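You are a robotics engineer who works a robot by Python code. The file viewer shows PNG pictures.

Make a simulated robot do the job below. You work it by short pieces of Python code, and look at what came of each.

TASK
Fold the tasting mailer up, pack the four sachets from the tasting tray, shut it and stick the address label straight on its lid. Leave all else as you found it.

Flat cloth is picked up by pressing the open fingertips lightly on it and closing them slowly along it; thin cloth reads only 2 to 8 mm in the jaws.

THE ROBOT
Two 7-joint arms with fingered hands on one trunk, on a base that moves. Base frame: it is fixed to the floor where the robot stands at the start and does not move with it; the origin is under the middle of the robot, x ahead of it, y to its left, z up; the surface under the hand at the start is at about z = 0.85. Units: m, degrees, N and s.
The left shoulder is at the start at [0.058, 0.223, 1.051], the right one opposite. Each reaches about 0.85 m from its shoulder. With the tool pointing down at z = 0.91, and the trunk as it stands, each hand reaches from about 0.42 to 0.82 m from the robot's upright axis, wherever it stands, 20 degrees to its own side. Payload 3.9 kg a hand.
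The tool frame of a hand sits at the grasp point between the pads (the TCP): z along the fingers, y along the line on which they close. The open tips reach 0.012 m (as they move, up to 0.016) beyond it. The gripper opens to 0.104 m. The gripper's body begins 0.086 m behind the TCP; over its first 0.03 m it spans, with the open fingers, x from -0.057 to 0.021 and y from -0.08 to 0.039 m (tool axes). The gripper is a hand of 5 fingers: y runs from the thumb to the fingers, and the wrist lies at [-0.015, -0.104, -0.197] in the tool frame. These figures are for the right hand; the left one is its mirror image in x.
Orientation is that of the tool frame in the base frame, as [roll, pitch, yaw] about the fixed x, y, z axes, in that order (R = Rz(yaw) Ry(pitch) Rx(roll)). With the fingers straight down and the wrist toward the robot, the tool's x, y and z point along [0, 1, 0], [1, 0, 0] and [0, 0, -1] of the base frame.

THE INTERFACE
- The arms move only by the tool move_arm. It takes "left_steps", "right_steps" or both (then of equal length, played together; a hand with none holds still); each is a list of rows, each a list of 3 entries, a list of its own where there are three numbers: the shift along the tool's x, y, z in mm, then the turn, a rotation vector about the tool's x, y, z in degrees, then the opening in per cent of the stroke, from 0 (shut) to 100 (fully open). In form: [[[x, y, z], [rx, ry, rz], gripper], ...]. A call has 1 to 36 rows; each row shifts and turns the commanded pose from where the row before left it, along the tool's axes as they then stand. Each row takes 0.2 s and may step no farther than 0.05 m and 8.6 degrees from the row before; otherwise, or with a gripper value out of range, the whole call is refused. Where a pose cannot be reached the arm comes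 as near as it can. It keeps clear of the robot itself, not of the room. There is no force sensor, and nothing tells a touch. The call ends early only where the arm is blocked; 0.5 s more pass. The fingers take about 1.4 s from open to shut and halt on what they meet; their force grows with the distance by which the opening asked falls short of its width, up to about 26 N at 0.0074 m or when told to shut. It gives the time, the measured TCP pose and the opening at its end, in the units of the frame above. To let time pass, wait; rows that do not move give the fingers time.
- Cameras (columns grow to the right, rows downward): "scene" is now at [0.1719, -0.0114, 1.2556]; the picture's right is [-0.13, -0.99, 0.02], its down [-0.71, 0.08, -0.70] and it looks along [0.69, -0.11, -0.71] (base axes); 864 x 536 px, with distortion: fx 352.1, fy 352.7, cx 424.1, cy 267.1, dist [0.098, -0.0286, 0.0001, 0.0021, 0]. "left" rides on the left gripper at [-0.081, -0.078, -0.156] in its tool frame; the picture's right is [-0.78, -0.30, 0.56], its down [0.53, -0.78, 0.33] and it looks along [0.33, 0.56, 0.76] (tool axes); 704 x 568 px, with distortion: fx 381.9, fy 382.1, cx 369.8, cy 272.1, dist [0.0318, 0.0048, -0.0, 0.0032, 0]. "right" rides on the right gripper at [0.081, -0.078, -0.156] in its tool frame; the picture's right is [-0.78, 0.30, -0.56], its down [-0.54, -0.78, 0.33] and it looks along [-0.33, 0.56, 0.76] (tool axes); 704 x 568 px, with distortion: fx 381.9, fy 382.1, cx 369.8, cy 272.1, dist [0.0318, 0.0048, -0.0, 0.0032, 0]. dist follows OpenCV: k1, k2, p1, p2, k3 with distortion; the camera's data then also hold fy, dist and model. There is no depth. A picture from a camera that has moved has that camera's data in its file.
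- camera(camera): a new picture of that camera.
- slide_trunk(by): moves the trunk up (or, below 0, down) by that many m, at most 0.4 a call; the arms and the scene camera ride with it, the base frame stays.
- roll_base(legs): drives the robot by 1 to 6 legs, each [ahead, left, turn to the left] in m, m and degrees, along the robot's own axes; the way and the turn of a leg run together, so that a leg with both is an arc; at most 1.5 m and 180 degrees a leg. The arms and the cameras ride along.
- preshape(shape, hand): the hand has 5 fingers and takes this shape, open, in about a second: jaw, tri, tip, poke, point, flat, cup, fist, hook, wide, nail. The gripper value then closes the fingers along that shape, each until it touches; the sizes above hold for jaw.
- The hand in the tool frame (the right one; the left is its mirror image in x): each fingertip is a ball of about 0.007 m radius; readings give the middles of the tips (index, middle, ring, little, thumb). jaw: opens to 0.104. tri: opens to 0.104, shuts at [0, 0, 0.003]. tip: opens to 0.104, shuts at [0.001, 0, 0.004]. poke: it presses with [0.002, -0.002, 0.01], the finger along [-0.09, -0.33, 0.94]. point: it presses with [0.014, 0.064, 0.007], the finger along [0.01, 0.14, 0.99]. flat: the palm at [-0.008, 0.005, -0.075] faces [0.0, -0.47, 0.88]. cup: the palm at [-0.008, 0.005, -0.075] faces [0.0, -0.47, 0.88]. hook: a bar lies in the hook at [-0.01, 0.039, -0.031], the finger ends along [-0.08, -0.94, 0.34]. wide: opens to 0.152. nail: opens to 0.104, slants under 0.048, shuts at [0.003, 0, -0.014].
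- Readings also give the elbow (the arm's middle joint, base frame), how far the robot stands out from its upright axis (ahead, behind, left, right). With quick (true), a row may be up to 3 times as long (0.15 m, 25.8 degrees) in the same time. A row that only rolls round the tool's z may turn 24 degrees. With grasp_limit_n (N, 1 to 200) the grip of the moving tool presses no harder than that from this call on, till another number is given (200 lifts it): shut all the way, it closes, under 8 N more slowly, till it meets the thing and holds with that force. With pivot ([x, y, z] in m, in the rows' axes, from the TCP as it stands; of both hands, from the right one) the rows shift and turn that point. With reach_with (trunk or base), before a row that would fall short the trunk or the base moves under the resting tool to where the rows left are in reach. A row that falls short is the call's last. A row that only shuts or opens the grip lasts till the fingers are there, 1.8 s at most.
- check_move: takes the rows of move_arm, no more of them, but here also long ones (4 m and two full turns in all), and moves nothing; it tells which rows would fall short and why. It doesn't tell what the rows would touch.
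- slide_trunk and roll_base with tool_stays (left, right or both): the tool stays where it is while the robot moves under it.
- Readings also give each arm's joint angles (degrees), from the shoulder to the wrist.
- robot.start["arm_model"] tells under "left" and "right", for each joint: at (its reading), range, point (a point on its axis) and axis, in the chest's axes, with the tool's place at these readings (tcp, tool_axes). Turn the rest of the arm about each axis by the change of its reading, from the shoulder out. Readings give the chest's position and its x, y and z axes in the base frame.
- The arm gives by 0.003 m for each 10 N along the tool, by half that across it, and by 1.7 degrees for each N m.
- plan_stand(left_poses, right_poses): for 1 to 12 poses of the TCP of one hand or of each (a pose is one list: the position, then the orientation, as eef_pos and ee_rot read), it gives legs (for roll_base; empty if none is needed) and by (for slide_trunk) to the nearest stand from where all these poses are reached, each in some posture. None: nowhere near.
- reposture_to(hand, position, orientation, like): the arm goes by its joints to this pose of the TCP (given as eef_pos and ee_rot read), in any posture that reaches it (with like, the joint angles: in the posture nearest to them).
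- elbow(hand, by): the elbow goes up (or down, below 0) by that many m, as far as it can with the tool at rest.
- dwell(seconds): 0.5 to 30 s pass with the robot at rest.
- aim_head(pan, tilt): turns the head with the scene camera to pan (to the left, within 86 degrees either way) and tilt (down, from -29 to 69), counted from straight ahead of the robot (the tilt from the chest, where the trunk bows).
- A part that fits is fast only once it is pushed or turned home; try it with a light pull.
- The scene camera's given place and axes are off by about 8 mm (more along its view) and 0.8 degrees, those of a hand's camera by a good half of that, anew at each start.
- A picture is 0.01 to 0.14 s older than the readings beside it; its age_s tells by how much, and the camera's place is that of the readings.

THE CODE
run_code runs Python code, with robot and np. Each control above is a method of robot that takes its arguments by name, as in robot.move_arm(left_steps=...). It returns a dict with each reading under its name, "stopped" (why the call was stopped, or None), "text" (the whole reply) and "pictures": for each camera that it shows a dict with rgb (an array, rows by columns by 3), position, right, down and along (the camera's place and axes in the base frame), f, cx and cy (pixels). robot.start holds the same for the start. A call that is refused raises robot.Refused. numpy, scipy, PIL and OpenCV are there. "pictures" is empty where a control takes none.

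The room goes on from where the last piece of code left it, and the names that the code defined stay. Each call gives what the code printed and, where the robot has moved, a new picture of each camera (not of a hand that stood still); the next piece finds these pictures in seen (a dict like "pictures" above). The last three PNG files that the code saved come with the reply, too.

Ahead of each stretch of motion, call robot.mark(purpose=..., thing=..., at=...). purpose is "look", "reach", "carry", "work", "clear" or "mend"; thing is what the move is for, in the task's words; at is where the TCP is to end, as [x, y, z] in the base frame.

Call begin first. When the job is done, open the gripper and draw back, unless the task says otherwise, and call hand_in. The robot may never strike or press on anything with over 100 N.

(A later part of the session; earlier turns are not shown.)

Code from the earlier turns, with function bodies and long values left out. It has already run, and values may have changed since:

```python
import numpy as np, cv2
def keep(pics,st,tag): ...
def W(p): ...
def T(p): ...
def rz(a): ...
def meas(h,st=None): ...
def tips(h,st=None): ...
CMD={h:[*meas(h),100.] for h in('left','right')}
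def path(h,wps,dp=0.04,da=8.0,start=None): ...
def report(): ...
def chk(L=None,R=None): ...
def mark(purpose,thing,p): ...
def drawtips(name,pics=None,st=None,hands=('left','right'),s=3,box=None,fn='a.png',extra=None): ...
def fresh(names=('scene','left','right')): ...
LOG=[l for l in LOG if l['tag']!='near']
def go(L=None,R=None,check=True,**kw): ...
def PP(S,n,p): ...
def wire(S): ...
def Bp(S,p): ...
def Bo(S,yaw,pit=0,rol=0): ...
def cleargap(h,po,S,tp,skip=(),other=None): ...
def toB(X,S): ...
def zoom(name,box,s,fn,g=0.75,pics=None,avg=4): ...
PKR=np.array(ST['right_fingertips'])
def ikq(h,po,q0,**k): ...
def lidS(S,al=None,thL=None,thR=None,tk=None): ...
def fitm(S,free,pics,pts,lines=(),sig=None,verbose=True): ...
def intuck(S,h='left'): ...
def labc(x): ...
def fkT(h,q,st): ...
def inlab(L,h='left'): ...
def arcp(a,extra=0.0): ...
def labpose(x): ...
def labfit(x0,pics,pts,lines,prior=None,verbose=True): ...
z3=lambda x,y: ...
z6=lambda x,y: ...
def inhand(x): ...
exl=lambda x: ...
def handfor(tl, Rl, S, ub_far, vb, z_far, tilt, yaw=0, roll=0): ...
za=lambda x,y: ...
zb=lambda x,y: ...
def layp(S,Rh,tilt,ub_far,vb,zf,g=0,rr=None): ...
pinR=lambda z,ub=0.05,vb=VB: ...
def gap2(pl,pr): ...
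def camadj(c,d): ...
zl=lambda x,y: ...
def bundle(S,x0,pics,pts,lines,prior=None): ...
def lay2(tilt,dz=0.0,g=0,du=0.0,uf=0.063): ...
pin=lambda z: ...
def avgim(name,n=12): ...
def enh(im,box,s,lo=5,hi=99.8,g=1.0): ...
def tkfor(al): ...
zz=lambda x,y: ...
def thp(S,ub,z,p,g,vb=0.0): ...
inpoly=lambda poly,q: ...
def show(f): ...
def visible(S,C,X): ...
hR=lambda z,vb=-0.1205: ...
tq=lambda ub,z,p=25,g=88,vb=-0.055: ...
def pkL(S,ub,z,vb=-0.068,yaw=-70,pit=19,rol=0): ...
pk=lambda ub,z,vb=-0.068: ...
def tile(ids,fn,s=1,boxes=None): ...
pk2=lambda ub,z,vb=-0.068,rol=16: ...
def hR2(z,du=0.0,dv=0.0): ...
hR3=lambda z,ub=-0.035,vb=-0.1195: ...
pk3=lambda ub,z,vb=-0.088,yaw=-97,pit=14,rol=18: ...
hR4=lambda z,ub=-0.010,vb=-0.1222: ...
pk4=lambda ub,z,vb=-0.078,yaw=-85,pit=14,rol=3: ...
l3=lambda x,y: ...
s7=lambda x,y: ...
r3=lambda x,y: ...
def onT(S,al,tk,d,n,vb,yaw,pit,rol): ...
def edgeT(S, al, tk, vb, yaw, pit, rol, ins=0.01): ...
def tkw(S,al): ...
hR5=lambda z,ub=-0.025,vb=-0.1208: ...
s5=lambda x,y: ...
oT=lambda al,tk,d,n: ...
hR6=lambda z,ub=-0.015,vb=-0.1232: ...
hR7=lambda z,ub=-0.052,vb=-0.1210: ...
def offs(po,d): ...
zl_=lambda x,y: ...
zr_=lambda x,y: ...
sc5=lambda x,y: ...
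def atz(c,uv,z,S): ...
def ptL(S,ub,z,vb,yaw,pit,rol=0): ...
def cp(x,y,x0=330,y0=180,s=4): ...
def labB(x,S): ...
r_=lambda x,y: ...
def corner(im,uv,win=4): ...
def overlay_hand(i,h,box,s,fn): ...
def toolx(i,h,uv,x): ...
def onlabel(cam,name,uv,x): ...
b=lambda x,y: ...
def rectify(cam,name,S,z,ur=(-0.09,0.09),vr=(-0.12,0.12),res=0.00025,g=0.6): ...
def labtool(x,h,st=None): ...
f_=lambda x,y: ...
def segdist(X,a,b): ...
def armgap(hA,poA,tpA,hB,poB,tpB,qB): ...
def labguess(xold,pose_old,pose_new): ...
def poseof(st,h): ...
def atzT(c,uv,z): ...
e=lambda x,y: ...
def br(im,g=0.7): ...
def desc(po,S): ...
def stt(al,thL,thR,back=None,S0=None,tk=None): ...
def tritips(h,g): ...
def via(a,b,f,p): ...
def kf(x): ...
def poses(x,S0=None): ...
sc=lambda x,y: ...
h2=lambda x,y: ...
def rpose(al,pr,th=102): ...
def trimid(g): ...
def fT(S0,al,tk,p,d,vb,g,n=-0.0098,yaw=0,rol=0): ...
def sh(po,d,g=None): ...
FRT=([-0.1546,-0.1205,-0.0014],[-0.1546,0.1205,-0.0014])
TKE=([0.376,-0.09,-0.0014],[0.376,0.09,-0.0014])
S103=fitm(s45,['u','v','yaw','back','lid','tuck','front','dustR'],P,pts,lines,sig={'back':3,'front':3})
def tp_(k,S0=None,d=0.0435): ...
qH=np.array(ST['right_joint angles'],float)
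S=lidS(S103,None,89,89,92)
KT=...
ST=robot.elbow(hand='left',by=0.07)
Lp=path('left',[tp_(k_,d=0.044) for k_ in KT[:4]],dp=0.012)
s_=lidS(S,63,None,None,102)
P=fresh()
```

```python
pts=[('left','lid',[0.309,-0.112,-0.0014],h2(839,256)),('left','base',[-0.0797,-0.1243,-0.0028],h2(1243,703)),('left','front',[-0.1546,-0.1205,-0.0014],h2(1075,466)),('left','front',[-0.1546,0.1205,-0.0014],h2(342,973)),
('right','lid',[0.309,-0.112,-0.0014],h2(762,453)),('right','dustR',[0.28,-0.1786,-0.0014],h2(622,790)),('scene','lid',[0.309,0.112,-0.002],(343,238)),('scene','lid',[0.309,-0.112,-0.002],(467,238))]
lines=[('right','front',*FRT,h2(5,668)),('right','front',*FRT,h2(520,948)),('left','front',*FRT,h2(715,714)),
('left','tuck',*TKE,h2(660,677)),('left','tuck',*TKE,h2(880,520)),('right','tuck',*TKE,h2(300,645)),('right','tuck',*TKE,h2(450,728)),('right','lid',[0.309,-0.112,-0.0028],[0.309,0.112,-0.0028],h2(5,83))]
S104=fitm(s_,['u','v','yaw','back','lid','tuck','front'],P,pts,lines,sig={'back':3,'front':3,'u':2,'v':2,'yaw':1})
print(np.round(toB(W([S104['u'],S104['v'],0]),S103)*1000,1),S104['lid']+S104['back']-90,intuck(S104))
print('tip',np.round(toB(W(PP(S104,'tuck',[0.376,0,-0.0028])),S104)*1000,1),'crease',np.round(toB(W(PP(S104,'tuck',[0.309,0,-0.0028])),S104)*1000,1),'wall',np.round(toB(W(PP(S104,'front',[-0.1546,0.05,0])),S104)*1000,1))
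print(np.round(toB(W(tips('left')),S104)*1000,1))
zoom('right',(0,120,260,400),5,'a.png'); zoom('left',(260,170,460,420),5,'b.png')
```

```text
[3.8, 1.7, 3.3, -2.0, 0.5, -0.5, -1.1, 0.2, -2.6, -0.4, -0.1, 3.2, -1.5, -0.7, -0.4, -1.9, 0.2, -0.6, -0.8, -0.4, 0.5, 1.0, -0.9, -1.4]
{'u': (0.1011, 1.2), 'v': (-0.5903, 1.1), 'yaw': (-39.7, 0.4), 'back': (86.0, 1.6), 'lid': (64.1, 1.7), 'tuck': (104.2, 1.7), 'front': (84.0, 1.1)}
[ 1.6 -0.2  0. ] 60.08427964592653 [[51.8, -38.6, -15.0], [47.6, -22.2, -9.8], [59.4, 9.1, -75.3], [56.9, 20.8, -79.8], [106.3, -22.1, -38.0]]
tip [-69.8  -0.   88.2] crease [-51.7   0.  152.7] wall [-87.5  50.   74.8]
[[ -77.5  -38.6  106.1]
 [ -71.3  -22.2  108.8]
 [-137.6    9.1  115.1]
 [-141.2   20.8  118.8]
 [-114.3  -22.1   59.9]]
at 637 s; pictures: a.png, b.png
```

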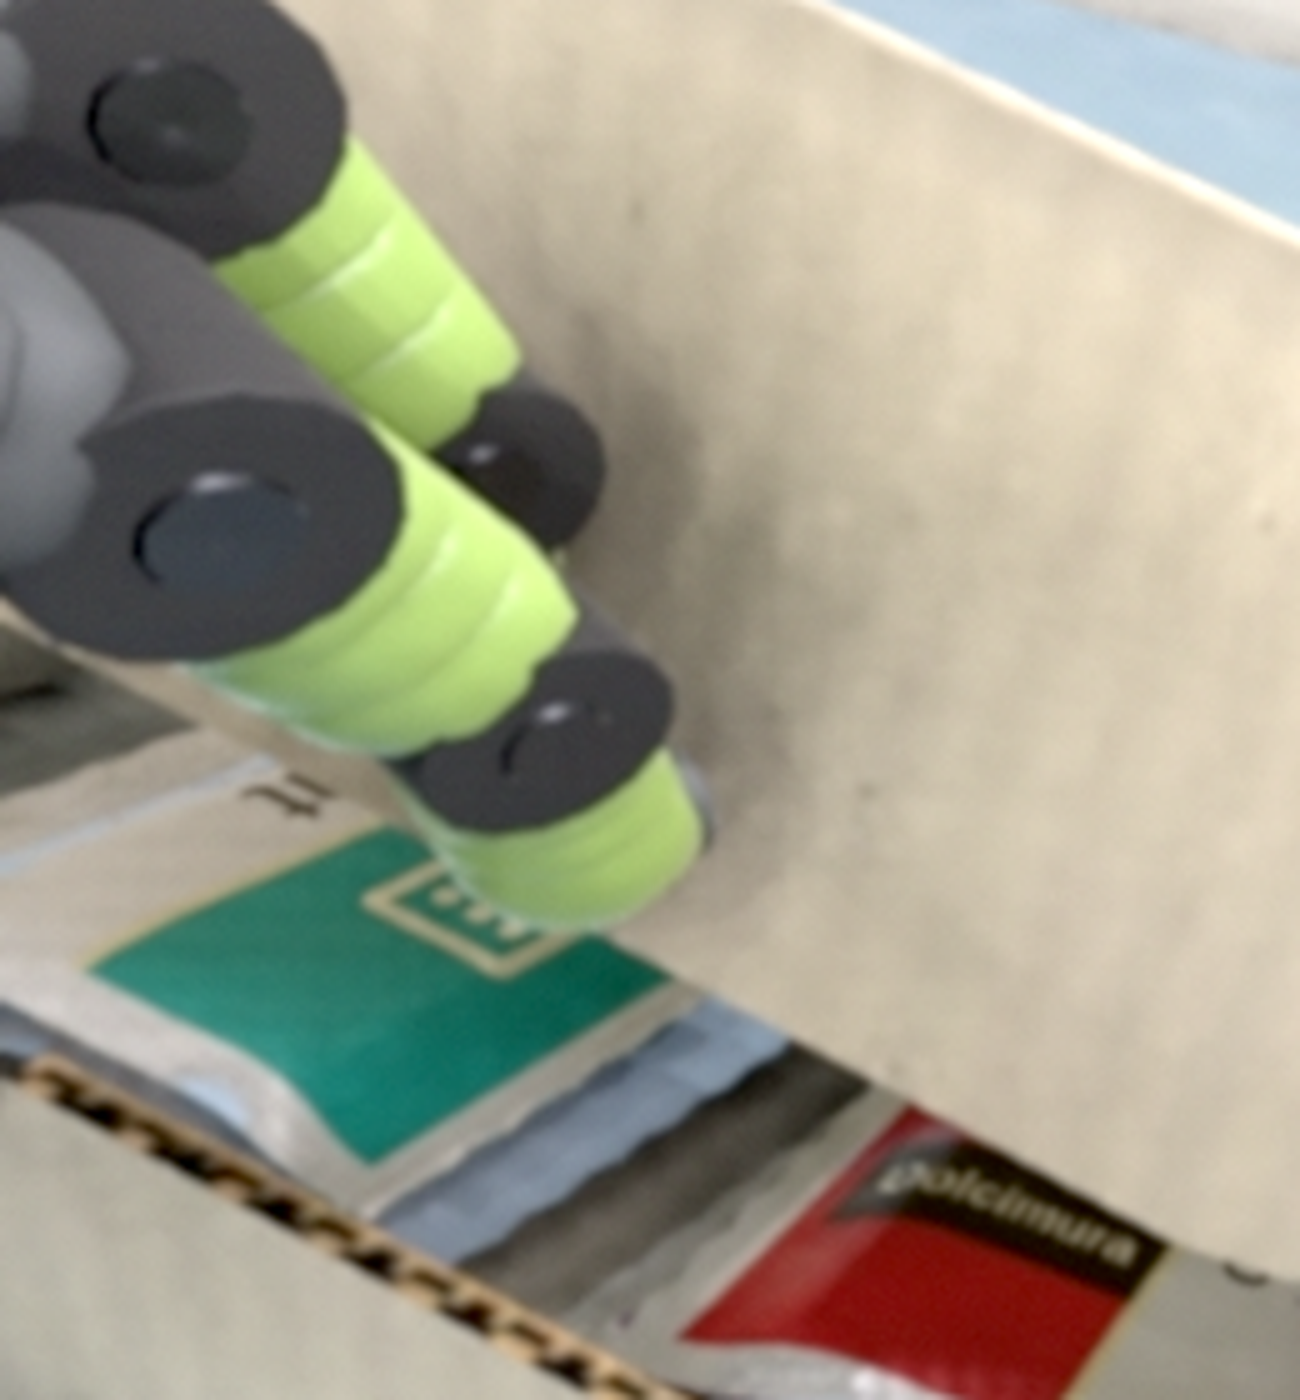

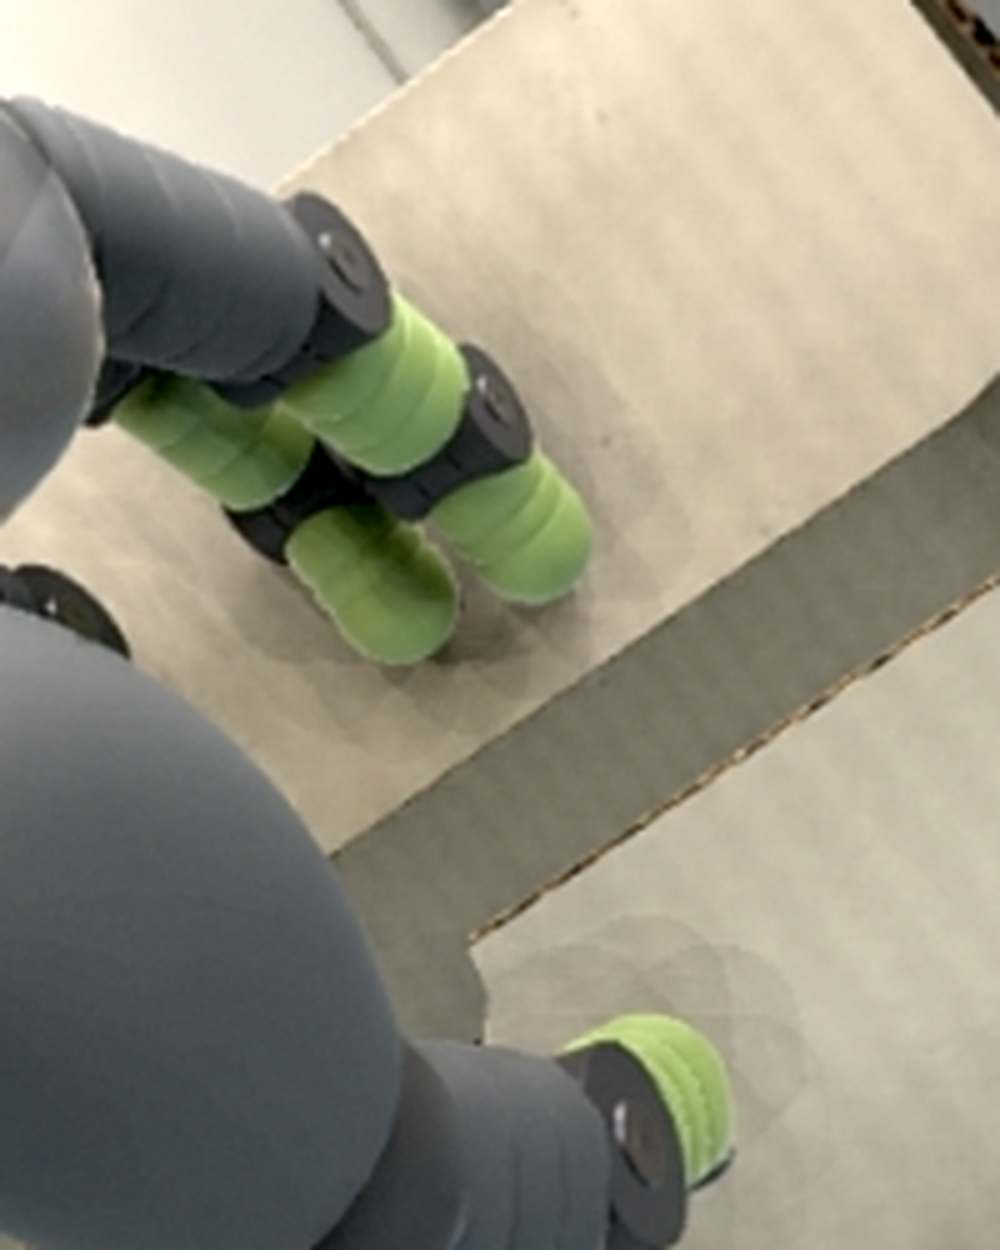

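```python
S=S104; Rb=rz(S['yaw'])
a=CMD['left'][:]
Lp=path('left',[sh(a,[0.0005,0,-0.027])+[4]])
mark('work','tasting mailer',Lp[-1][0])
go(L=Lp,quiet=True); report()
s_=lidS(S,70,None,None,105); print(intuck(s_),np.round(toB(W(tips('right')),S)[0]*1000,1),np.round(toB(W(tips('left')),S)*1000,1))
P=fresh(); keep(P,ST,'tuck in2')
drawtips('left',pics=P,s=2,fn='a.png',extra=wire(s_))
drawtips('right',pics=P,s=2,fn='b.png',extra=wire(s_))
```

```text
left tri p [ 0.0105 -0.5495  0.0593] err mm [ 1.1 -0.1  1.8] rot [-0.2  0.3  0.1] w 0.0462 elbow [ 0.02 -0.11  0.17] q [52.6, 27.8, -92.0, 103.5, -39.2, -69.0, 99.8]
   tips tool [[-8.4, 29.7, 3.8], [8.3, 31.3, 4.2], [25.9, -7.3, -54.7], [36.6, -8.3, -61.6], [-0.1, -31.1, 2.9]]
   tips bench [[17.4, -572.0, 79.6], [31.3, -562.7, 80.7], [1.7, -496.9, 88.8], [6.4, -485.7, 92.5], [-0.5, -535.7, 33.5]]
right poke p [ 0.0095 -0.6766  0.0857] err mm [1.3 0.2 8.3] rot [-0.6  0.2  0. ] w 0.0 elbow [-0.48 -0.69  0.23] q [61.5, 39.4, -77.6, 92.0, 12.8, -28.3, 80.4]
   tips tool [[2.2, 0.8, 3.1], [-9.4, -3.7, -47.4], [-24.9, -7.0, -54.6], [-37.6, -8.4, -61.0], [6.6, -2.3, -40.9]]
   tips bench [[12.7, -674.8, 84.2], [-23.5, -686.5, 119.7], [-35.5, -699.1, 119.1], [-44.6, -710.1, 119.6], [-13.2, -672.6, 120.2]]
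[[49.3, -39.4, -11.5], [47.8, -23.4, -6.9], [45.4, 8.3, -72.1], [42.0, 19.9, -76.0], [98.4, -22.9, -44.3]] [ -14.  -121.5   84.2] [[ -76.   -39.4   79.6]
 [ -71.3  -23.4   80.7]
 [-136.1    8.3   88.8]
 [-139.7   19.9   92.5]
 [-113.   -22.9   33.5]]
at 638 s; pictures: scene, left, a.png, b.png
```

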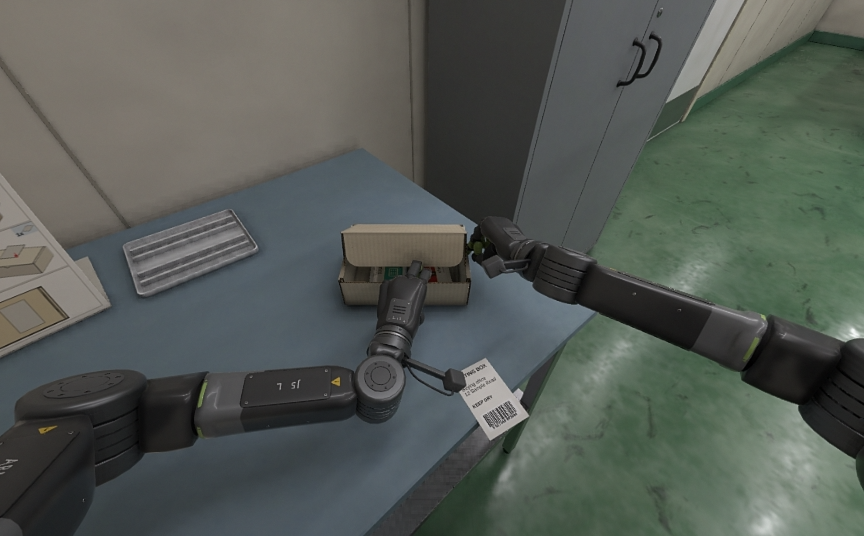

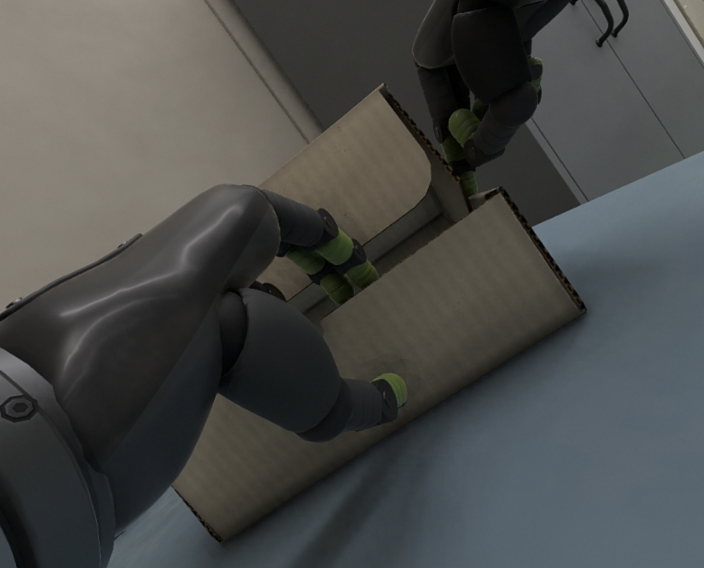

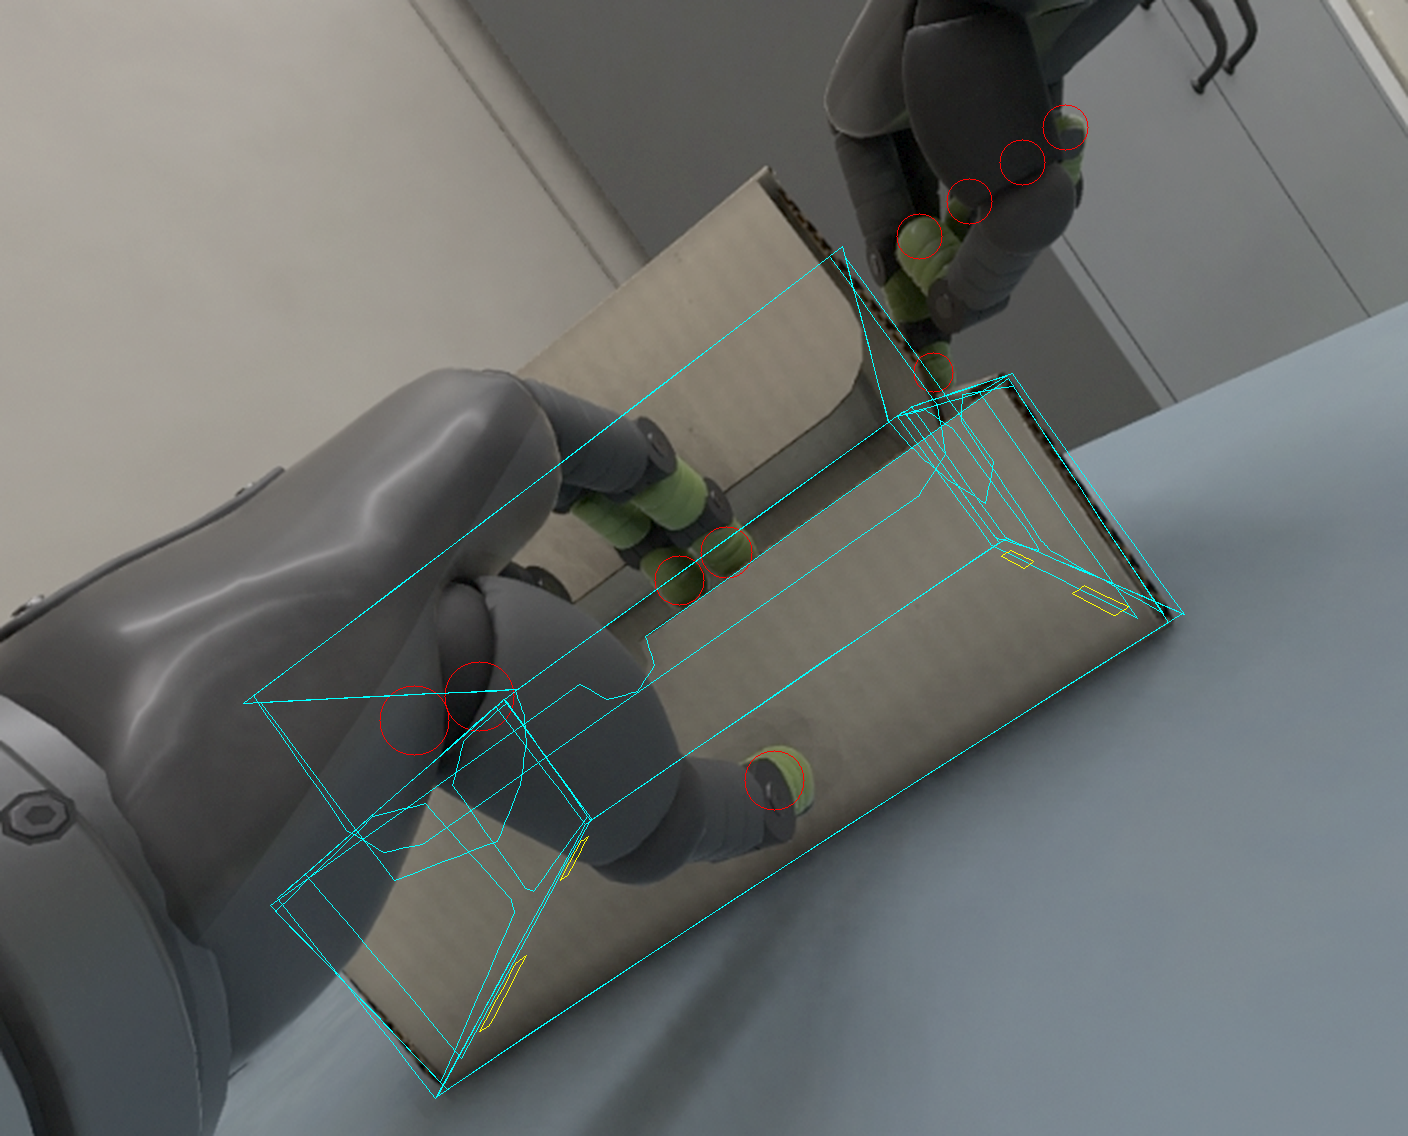

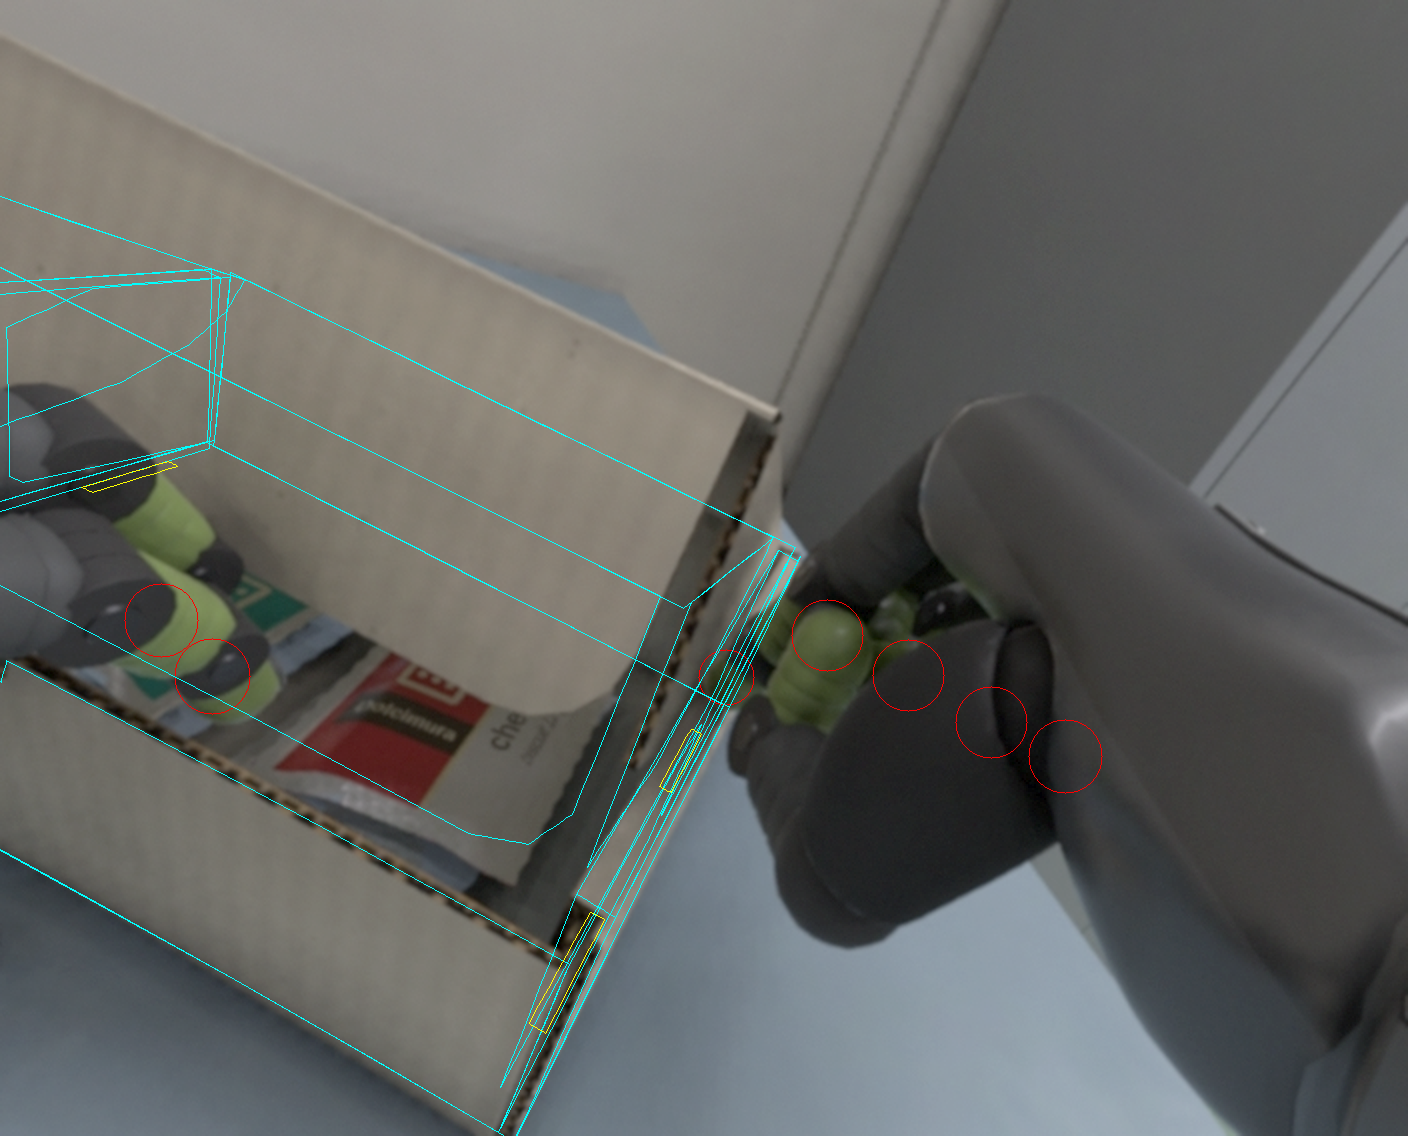

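```python
pts=[('left','lid',[0.309,-0.112,-0.0014],h2(768,170)),('left','base',[-0.0797,-0.1243,-0.0028],h2(1172,622)),('left','base',[-0.0797,0.1243,-0.0028],h2(445,1085)),('left','front',[-0.1546,-0.1205,-0.0014],h2(1003,384)),
('right','lid',[0.309,-0.112,-0.0014],h2(778,415)),('right','dustR',[0.28,-0.1786,-0.0014],h2(635,768)),('scene','lid',[0.309,0.112,-0.002],(342,233)),('scene','lid',[0.309,-0.112,-0.002],(466,233))]
lines=[('right','front',*FRT,h2(30,665)),('right','front',*FRT,h2(520,942)),('left','front',*FRT,h2(800,530)),
('left','tuck',*TKE,h2(600,585)),('left','tuck',*TKE,h2(800,440)),('right','tuck',*TKE,h2(330,615)),('right','tuck',*TKE,h2(470,690)),('right','lid',[0.309,-0.112,-0.0028],[0.309,0.112,-0.0028],h2(5,38))]
S105=fitm(S104,['u','v','yaw','back','lid','tuck','front','dustR'],P,pts,lines,sig={'back':3,'front':3,'u':2,'v':2,'yaw':1})
S=S105; Rb=rz(S['yaw'])
print(np.round(toB(W([S['u'],S['v'],0]),S104)*1000,1),S['lid']+S['back']-90,intuck(S))
def squeeze(S0,al,tk,sf=0.018,d=0.033,vb=-0.03,yaw=-6,nf=-0.0105,nt=-0.0106):
    s=lidS(S0,al,None,None,tk); F=toB(W(PP(s,'lid',[0.309-sf,vb,nf])),S0); Th=toB(W(PP(s,'tuck',[0.309+d,vb,nt])),S0)
    dd=F-Th; L_=np.hypot(dd[0],dd[2])/np.cos(np.radians(yaw))**0.5; g=(L_-0.015)/0.104*100; p_=np.degrees(np.arctan2(dd[2],dd[0]))+0.9
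    R_=Bo(S0,yaw,p_); return [Bp(S0,F)-R_@trimid(g),R_,g],s,p_,F,Th
skc=[('index3','lid'),('middle3','lid'),('thumb3','tuck')]
q=np.array(ST['left_joint angles'],float)
for al,tk in [(50,78),(53,88),(57,100),(62,101),(66,101),(70,100),(74,98),(77,96)]:
    a,s,p_,F,Th=squeeze(S,al,tk); k=ikq('left',a,q); q=k[0]; tip=toB(W(PP(s,'tuck',[0.376,0,-0.0028])),S)
    print(al,tk,'p',round(p_),'g',round(a[2]),'F',np.round(F*1000),'Th',np.round(Th*1000),'tip',np.round(tip*1000),cleargap('left',a,s,tritips('left',a[2]),skip=skc),armgap('left',a,tritips('left',a[2]),'right',CMD['right'],PKR,qH)[0][0],np.round(q).astype(int).tolist(),round(k[2][2],2))
```

```text
[4.0, 2.2, 3.6, 0.4, 1.4, 3.1, 0.9, -0.4, -2.8, 0.2, -0.8, 1.9, -1.0, -0.8, 0.4, -1.2, 1.3, -1.5, -0.6, -0.2, -0.7, 0.1, -0.3, -1.1]
{'u': (0.1042, 1.2), 'v': (-0.5924, 0.9), 'yaw': (-40.3, 0.4), 'back': (87.0, 1.5), 'lid': (60.9, 1.7), 'tuck': (106.8, 1.6), 'front': (82.9, 1.1), 'dustR': (88.4, 1.0)}
[3.8 0.4 0. ] 57.93704562368464 [[83.1, -40.6, -10.7], [80.9, -24.5, -6.5], [90.1, 6.5, -71.5], [87.5, 18.2, -76.0], [137.3, -24.4, -34.4]]
50 78 p 10 g 37 F [-14. -30. 171.] Th [-67. -30. 162.] tip [-89.  -0. 135.] (13, 'index3|tuck') 67 [85, 21, -85, 90, 42, -73, 69] 0.33
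53 88 p 19 g 36 F [-19. -30. 166.] Th [-69. -30. 149.] tip [-84.   0. 118.] (13, 'index3|tuck') 38 [84, 23, -89, 97, 28, -72, 79] 0.32
57 100 p 31 g 34 F [-25. -30. 158.] Th [-69. -30. 133.] tip [-75.  -0.  99.] (13, 'index3|tuck') 10 [82, 24, -96, 102, 10, -72, 91] 0.31
62 101 p 37 g 34 F [-32. -30. 148.] Th [-73. -30. 119.] tip [-75.   0.  84.] (13, 'index3|tuck') 6 [73, 25, -92, 104, -2, -74, 91] 0.27
66 101 p 41 g 34 F [-37. -30. 140.] Th [-75. -30. 108.] tip [-75.   0.  73.] (13, 'index3|tuck') 11 [58, 24, -79, 104, -15, -72, 82] 0.2
70 100 p 44 g 34 F [-41. -30. 132.] Th [-78. -30.  97.] tip [-76.  -0.  62.] (13, 'index3|tuck') 21 [50, 23, -72, 104, -24, -68, 78] 0.16
74 98 p 47 g 34 F [-45. -30. 123.] Th [-80. -30.  86.] tip [-77.  -0.  52.] (7, 'thumb3|front') 33 [44, 22, -68, 103, -31, -65, 78] 0.14
77 96 p 48 g 35 F [-47. -30. 116.] Th [-81. -30.  78.] tip [-78.   0.  44.] (0, 'thumb3|front') 42 [39, 21, -65, 102, -36, -62, 77] 0.12
at 638 s; pictures: none, as the robot has not moved
```

```python
for vb,yaw in [(-0.02,-16),(-0.01,-16),(-0.02,-22)]:
    out=[]
    for al,tk in [(50,78),(53,88),(57,100),(62,101),(66,101),(70,100),(74,98)]:
        a,s,p_,F,Th=squeeze(S,al,tk,vb=vb,yaw=yaw); out.append(armgap('left',a,tritips('left',a[2]),'right',CMD['right'],PKR,qH)[0][0])
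    print(vb,yaw,out)
VB,YW=-0.015,-18
def fp(S0,ub,z,p,g,vb=VB,yaw=YW):
    R_=Bo(S0,yaw,p); return [Bp(S0,[ub,vb,z])-R_@trimid(g),R_,g]
print(np.round(toB(W(CMD['left'][0]+CMD['left'][1]@trimid(44)),S)*1000,1))
wps=[fp(S,-0.0785,0.085,49,44,-0.031,-12),fp(S,-0.088,0.094,47,44,-0.030,-12),fp(S,-0.108,0.108,42,44,-0.026,-14),fp(S,-0.118,0.145,32,44,-0.02,-17),fp(S,-0.09,0.19,20,44),fp(S,-0.045,0.2,13,44),fp(S,-0.02,0.19,12,44)]
Lp=path('left',wps,dp=0.03); q=np.array(ST['left_joint angles'],float)
for a in Lp:
    k=ikq('left',a,q); q=k[0]
    print(np.round(toB(W(a[0]+a[1]@trimid(44)),S)*1000),[cleargap('left',a,lidS(S,al,None,None,tk),tritips('left',44)) for al,tk in ((57,80),(48,76))],armgap('left',a,tritips('left',44),'right',CMD['right'],PKR,qH)[0][0],round(k[2][2],2))
chk(L=Lp)
```

```text
-0.02 -16 [80, 59, 44, 44, 49, 57, 66]
-0.01 -16 [85, 66, 52, 52, 57, 64, 73]
-0.02 -22 [88, 72, 62, 63, 68, 75, 84]
[-78.5 -32.8  77.9]
[-79. -31.  85.] [(-7, 'middle2|tuck'), (6, 'index3|front')] 85 0.15
[-88. -30.  94.] [(-8, 'index2|tuck'), (7, 'middle1|tuck')] 81 0.13
[-108.  -26.  108.] [(5, 'middle3|tuck'), (16, 'middle2|tuck')] 76 0.13
[-113.  -23.  127.] [(15, 'middle3|tuck'), (13, 'middle2|tuck')] 75 0.12
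[-118.  -20.  145.] [(31, 'middle3|tuck'), (20, 'middle3|tuck')] 78 0.12
[-104.  -18.  168.] [(36, 'middle3|tuck'), (20, 'middle3|tuck')] 87 0.15
[-90. -15. 190.] [(41, 'middle3|tuck'), (31, 'middle3|tuck')] 100 0.19
[-67. -15. 195.] [(31, 'middle3|tuck'), (23, 'middle3|tuck')] 106 0.23
[-45. -15. 200.] [(31, 'middle3|lid'), (14, 'middle3|tuck')] 107 0.26
[-20. -15. 190.] [(25, 'thumb3|tuck'), (5, 'index3|lid')] 98 0.28
every row is in reach
left fingertips at the last pose, as now bent (base frame): [[0.403, -0.584, 1.04], [0.42, -0.582, 1.04], [0.427, -0.53, 1.09], [0.438, -0.526, 1.096], [0.4, -0.524, 1.028]]
at 638 s; pictures: scene
```

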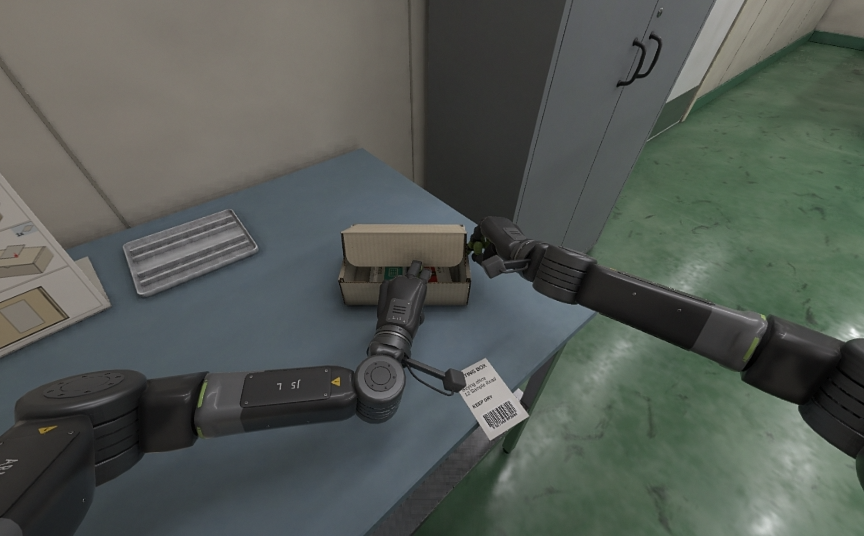

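```python
wps=[fp(S,-0.0795,0.0845,49,44,-0.032,-12),fp(S,-0.092,0.089,48,44,-0.031,-12),fp(S,-0.114,0.102,43,44,-0.026,-14),fp(S,-0.122,0.145,32,44,-0.02,-17),fp(S,-0.09,0.19,21,44),fp(S,-0.035,0.198,15,44)]
Lp=path('left',wps,dp=0.03)
mark('mend','tasting mailer',Lp[-1][0])
go(L=Lp,quiet=True); report()
s_=lidS(S,53,None,None,80); print(np.round(toB(W(tips('right')),S)[0]*1000,1),np.round(toB(W(tips('left')),S)*1000,1))
P=fresh(); keep(P,ST,'over lid2')
drawtips('left',pics=P,s=2,fn='a.png',extra=wire(s_))
drawtips('right',pics=P,s=2,fn='b.png',extra=wire(s_))
drawtips('scene',pics=P,s=5,box=(310,120,570,330),fn='c.png',extra=wire(s_))
```

```text
left tri p [ 0.0516 -0.5556  0.1931] err mm [-0.3  0.4 -0.8] rot [-0.3  0.3  0.1] w 0.0461 elbow [ 0.08 -0.13  0.32] q [82.2, 30.8, -79.3, 102.1, 40.4, -66.9, 59.1]
   tips tool [[-8.4, 29.7, 3.8], [9.6, 28.4, 3.4], [25.9, -7.3, -54.7], [36.6, -8.3, -61.6], [-0.1, -31.1, 2.9]]
   tips bench [[60.1, -585.2, 197.2], [74.7, -574.6, 197.4], [62.2, -523.8, 244.1], [69.8, -515.8, 250.5], [36.2, -530.7, 182.1]]
right poke p [ 0.0083 -0.6774  0.0838] err mm [-0.  -0.6  6.4] rot [-0.5  0.2 -0.1] w 0.0 elbow [-0.48 -0.69  0.23] q [61.3, 39.3, -77.6, 91.9, 12.6, -28.1, 80.5]
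   tips tool [[1.9, 3.5, 3.9], [-9.4, -3.7, -47.4], [-24.9, -7.0, -54.6], [-37.6, -8.4, -61.0], [6.6, -2.3, -40.9]]
   tips bench [[13.7, -677.1, 82.9], [-24.7, -687.4, 117.9], [-36.7, -700.1, 117.2], [-45.8, -711.1, 117.8], [-14.4, -673.5, 118.3]]
[ -14.3 -123.1   82.9] [[-38.3 -23.1 197.2]
 [-34.1  -5.5 197.4]
 [-76.4  25.1 244.1]
 [-75.8  36.1 250.5]
 [-91.8   3.1 182.1]]
at 641 s; pictures: scene, left, a.png, b.png, c.png
```

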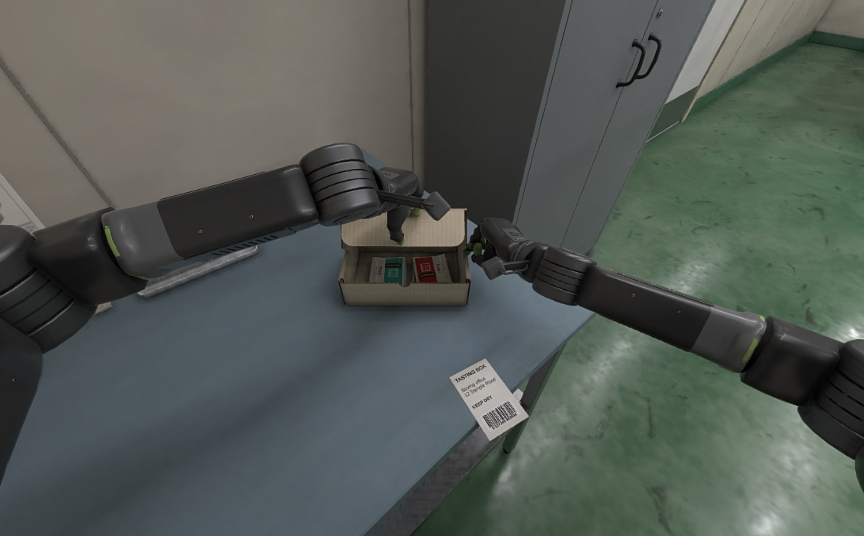

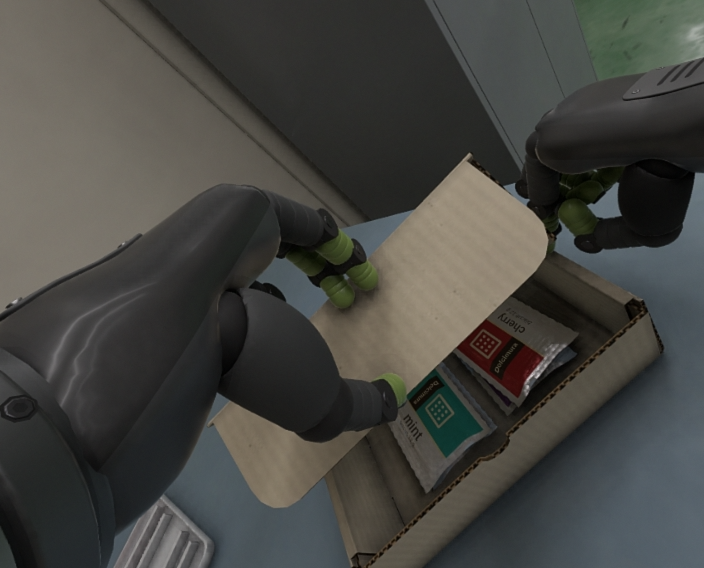

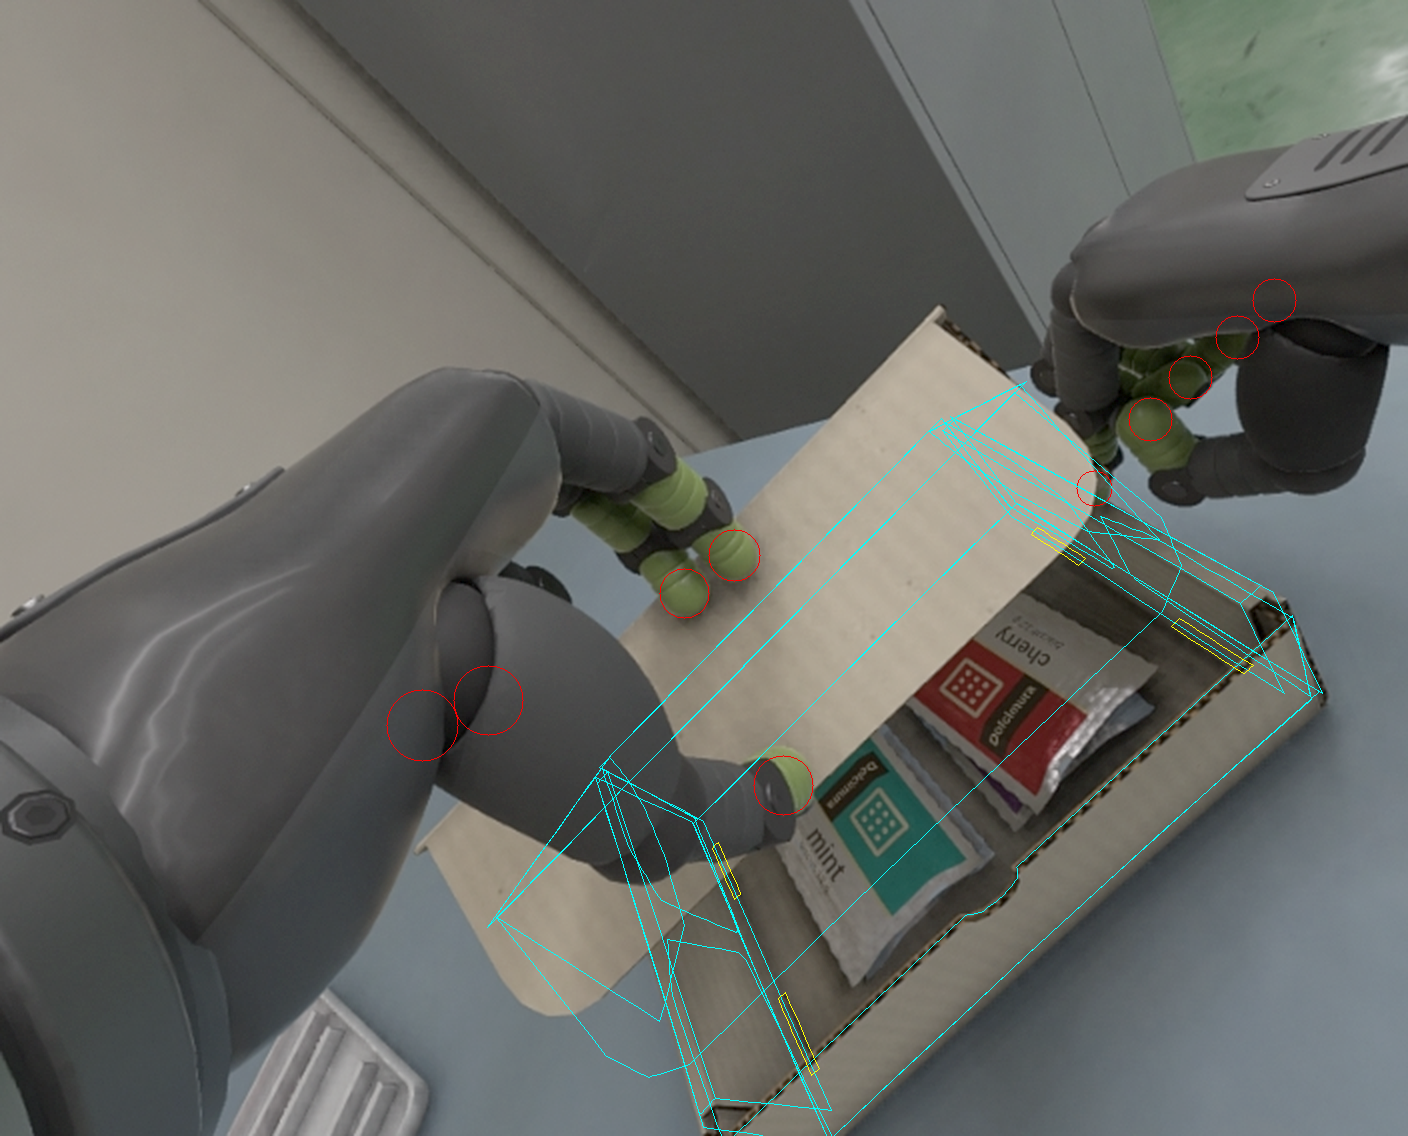

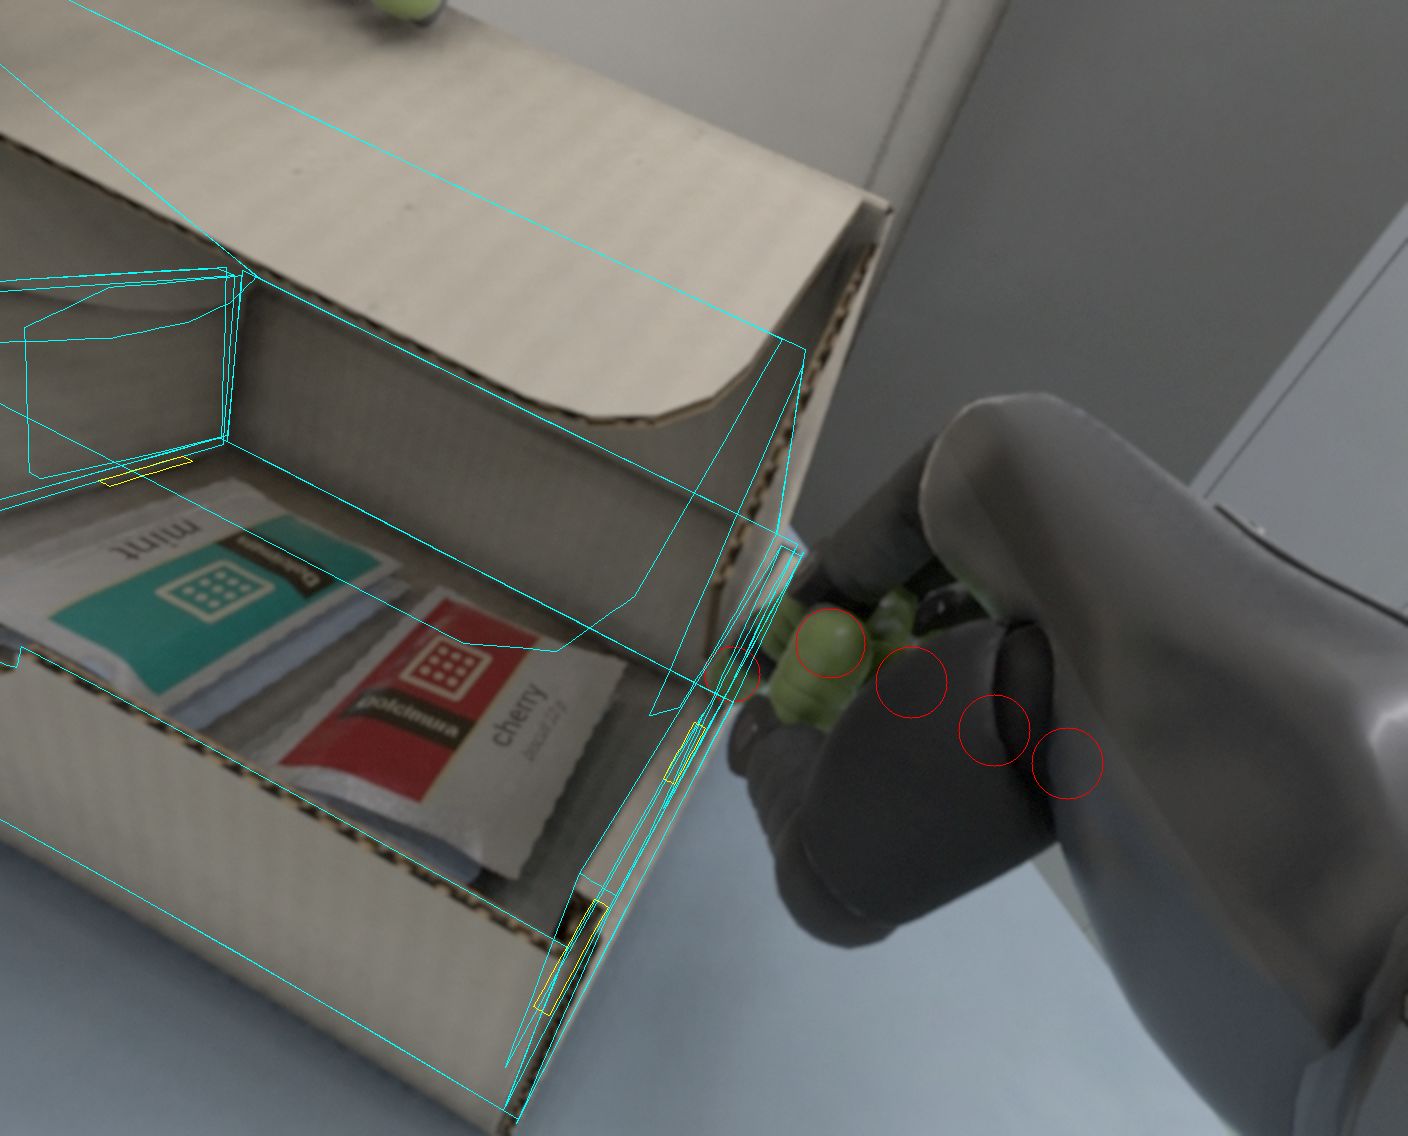

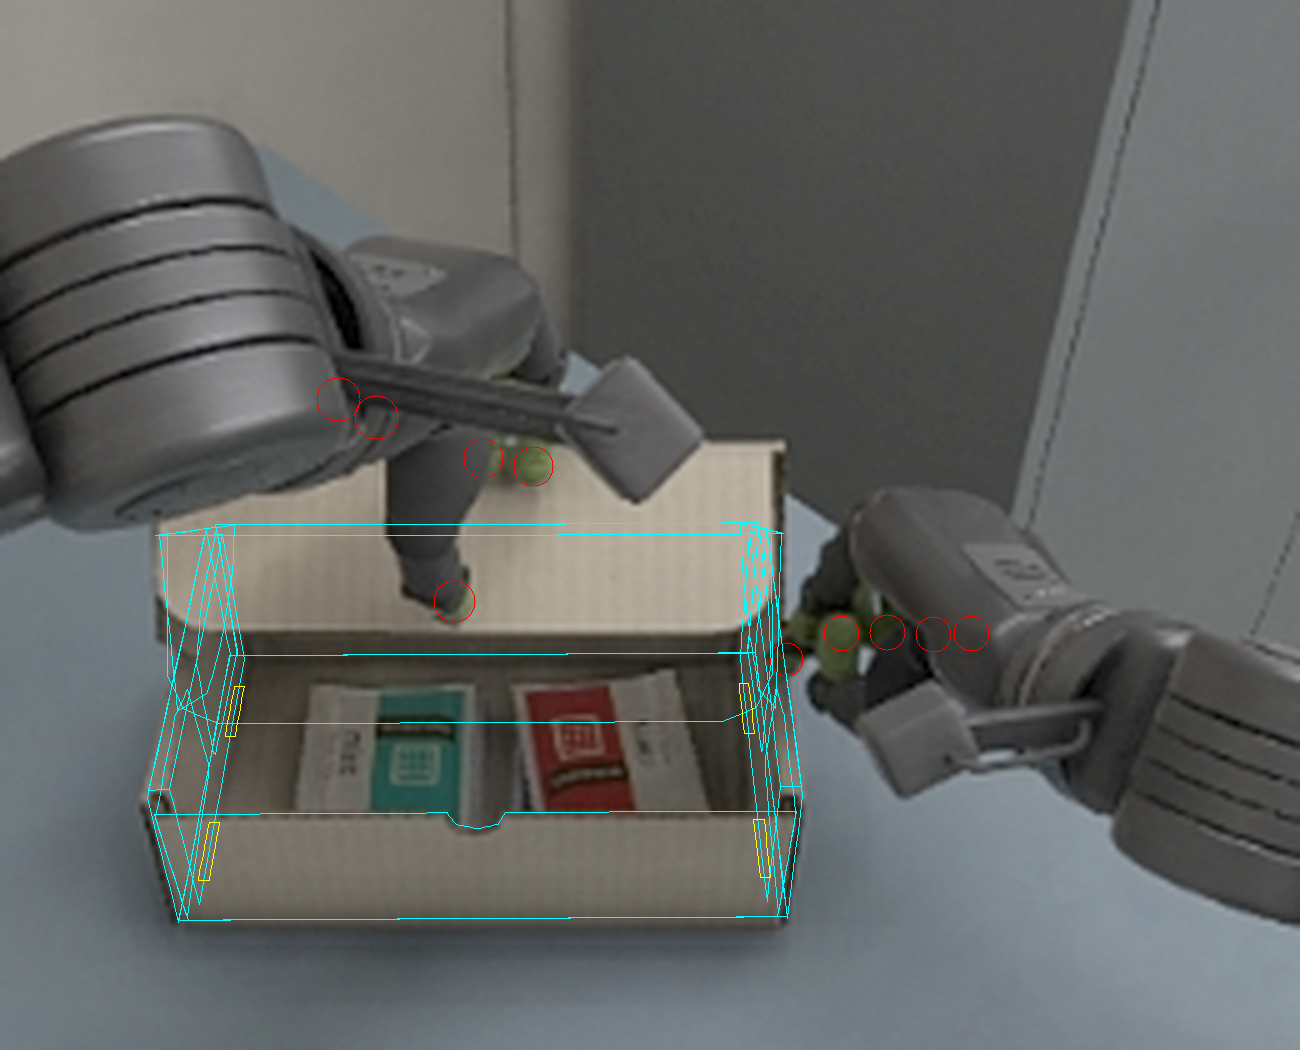

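```python
pts=[('left','lid',[0.309,-0.112,-0.0014],h2(941,307)),('left','lid',[0.309,0.112,-0.0014],h2(414,850)),('left','base',[-0.0797,-0.1243,-0.0028],h2(1327,703)),('left','front',[-0.1546,-0.1205,-0.0014],h2(1291,614)),
('right','lid',[0.309,-0.112,-0.0014],h2(888,208)),('right','dustR',[0.28,-0.1786,-0.0014],h2(712,600)),('scene','lid',[0.309,-0.112,-0.002],sc(784,441)),
('scene','front',[-0.1546,0.1205,-0.0014],sc(152,817)),('scene','front',[-0.1546,-0.1205,-0.0014],sc(797,815)),('scene','base',[-0.0797,0.1243,-0.0028],sc(177,922)),('scene','base',[-0.0797,-0.1243,-0.0028],sc(785,921))]
lines=[('right','front',*FRT,h2(30,655)),('right','front',*FRT,h2(520,930)),('left','front',*FRT,h2(800,1075)),
('left','tuck',*TKE,h2(640,958)),('left','tuck',*TKE,h2(1000,608)),('right','tuck',*TKE,h2(5,137)),('right','tuck',*TKE,h2(500,393)),('scene','tuck',*TKE,sc(300,634)),('scene','tuck',*TKE,sc(650,634))]
S106=fitm(lidS(S105,42,None,None,78),['u','v','yaw','back','lid','tuck','front','dustR'],P,pts,lines,sig={'back':3,'front':3,'u':3,'v':3,'yaw':1})
S=S106; Rb=rz(S['yaw'])
print(np.round(toB(W([S['u'],S['v'],0]),S105)*1000,1),S['lid']+S['back']-90,intuck(S),'crease',np.round(toB(W(PP(S,'tuck',[0.309,0,-0.0028])),S)*1000,1),np.round(toB(W(tips('left')),S)*1000,1))
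zoom('left',(290,230,420,340),8,'a.png'); zoom('right',(120,0,280,80),8,'b.png')
```

```text
[1.8, -0.1, 2.3, -0.0, -1.2, -2.4, 2.5, 2.3, -2.7, -1.2, 0.9, -2.3, 0.0, 0.8, 0.2, -0.5, -0.3, -0.3, 0.4, 0.6, 0.2, 0.6, -0.1, -0.5, -0.7, 0.1, -0.2, 2.4, -1.9, -0.3, -0.3]
{'u': (0.1037, 0.9), 'v': (-0.592, 0.9), 'yaw': (-40.6, 0.3), 'back': (87.2, 1.3), 'lid': (44.6, 1.6), 'tuck': (81.2, 1.5), 'front': (84.1, 0.9), 'dustR': (88.1, 1.0)}
[-0.7 -0.1  0. ] 41.77928435141763 [[11.3, -23.2, -15.7], [7.7, -5.6, -13.5], [18.0, 24.8, -75.8], [14.0, 35.8, -80.9], [64.4, 2.7, -32.1]] crease [-21.1  -0.  192.6] [[-37.5 -23.2 197.2]
 [-33.4  -5.6 197.4]
 [-75.9  24.8 244.1]
 [-75.3  35.8 250.5]
 [-91.1   2.7 182.1]]
at 641 s; pictures: a.png, b.png
```

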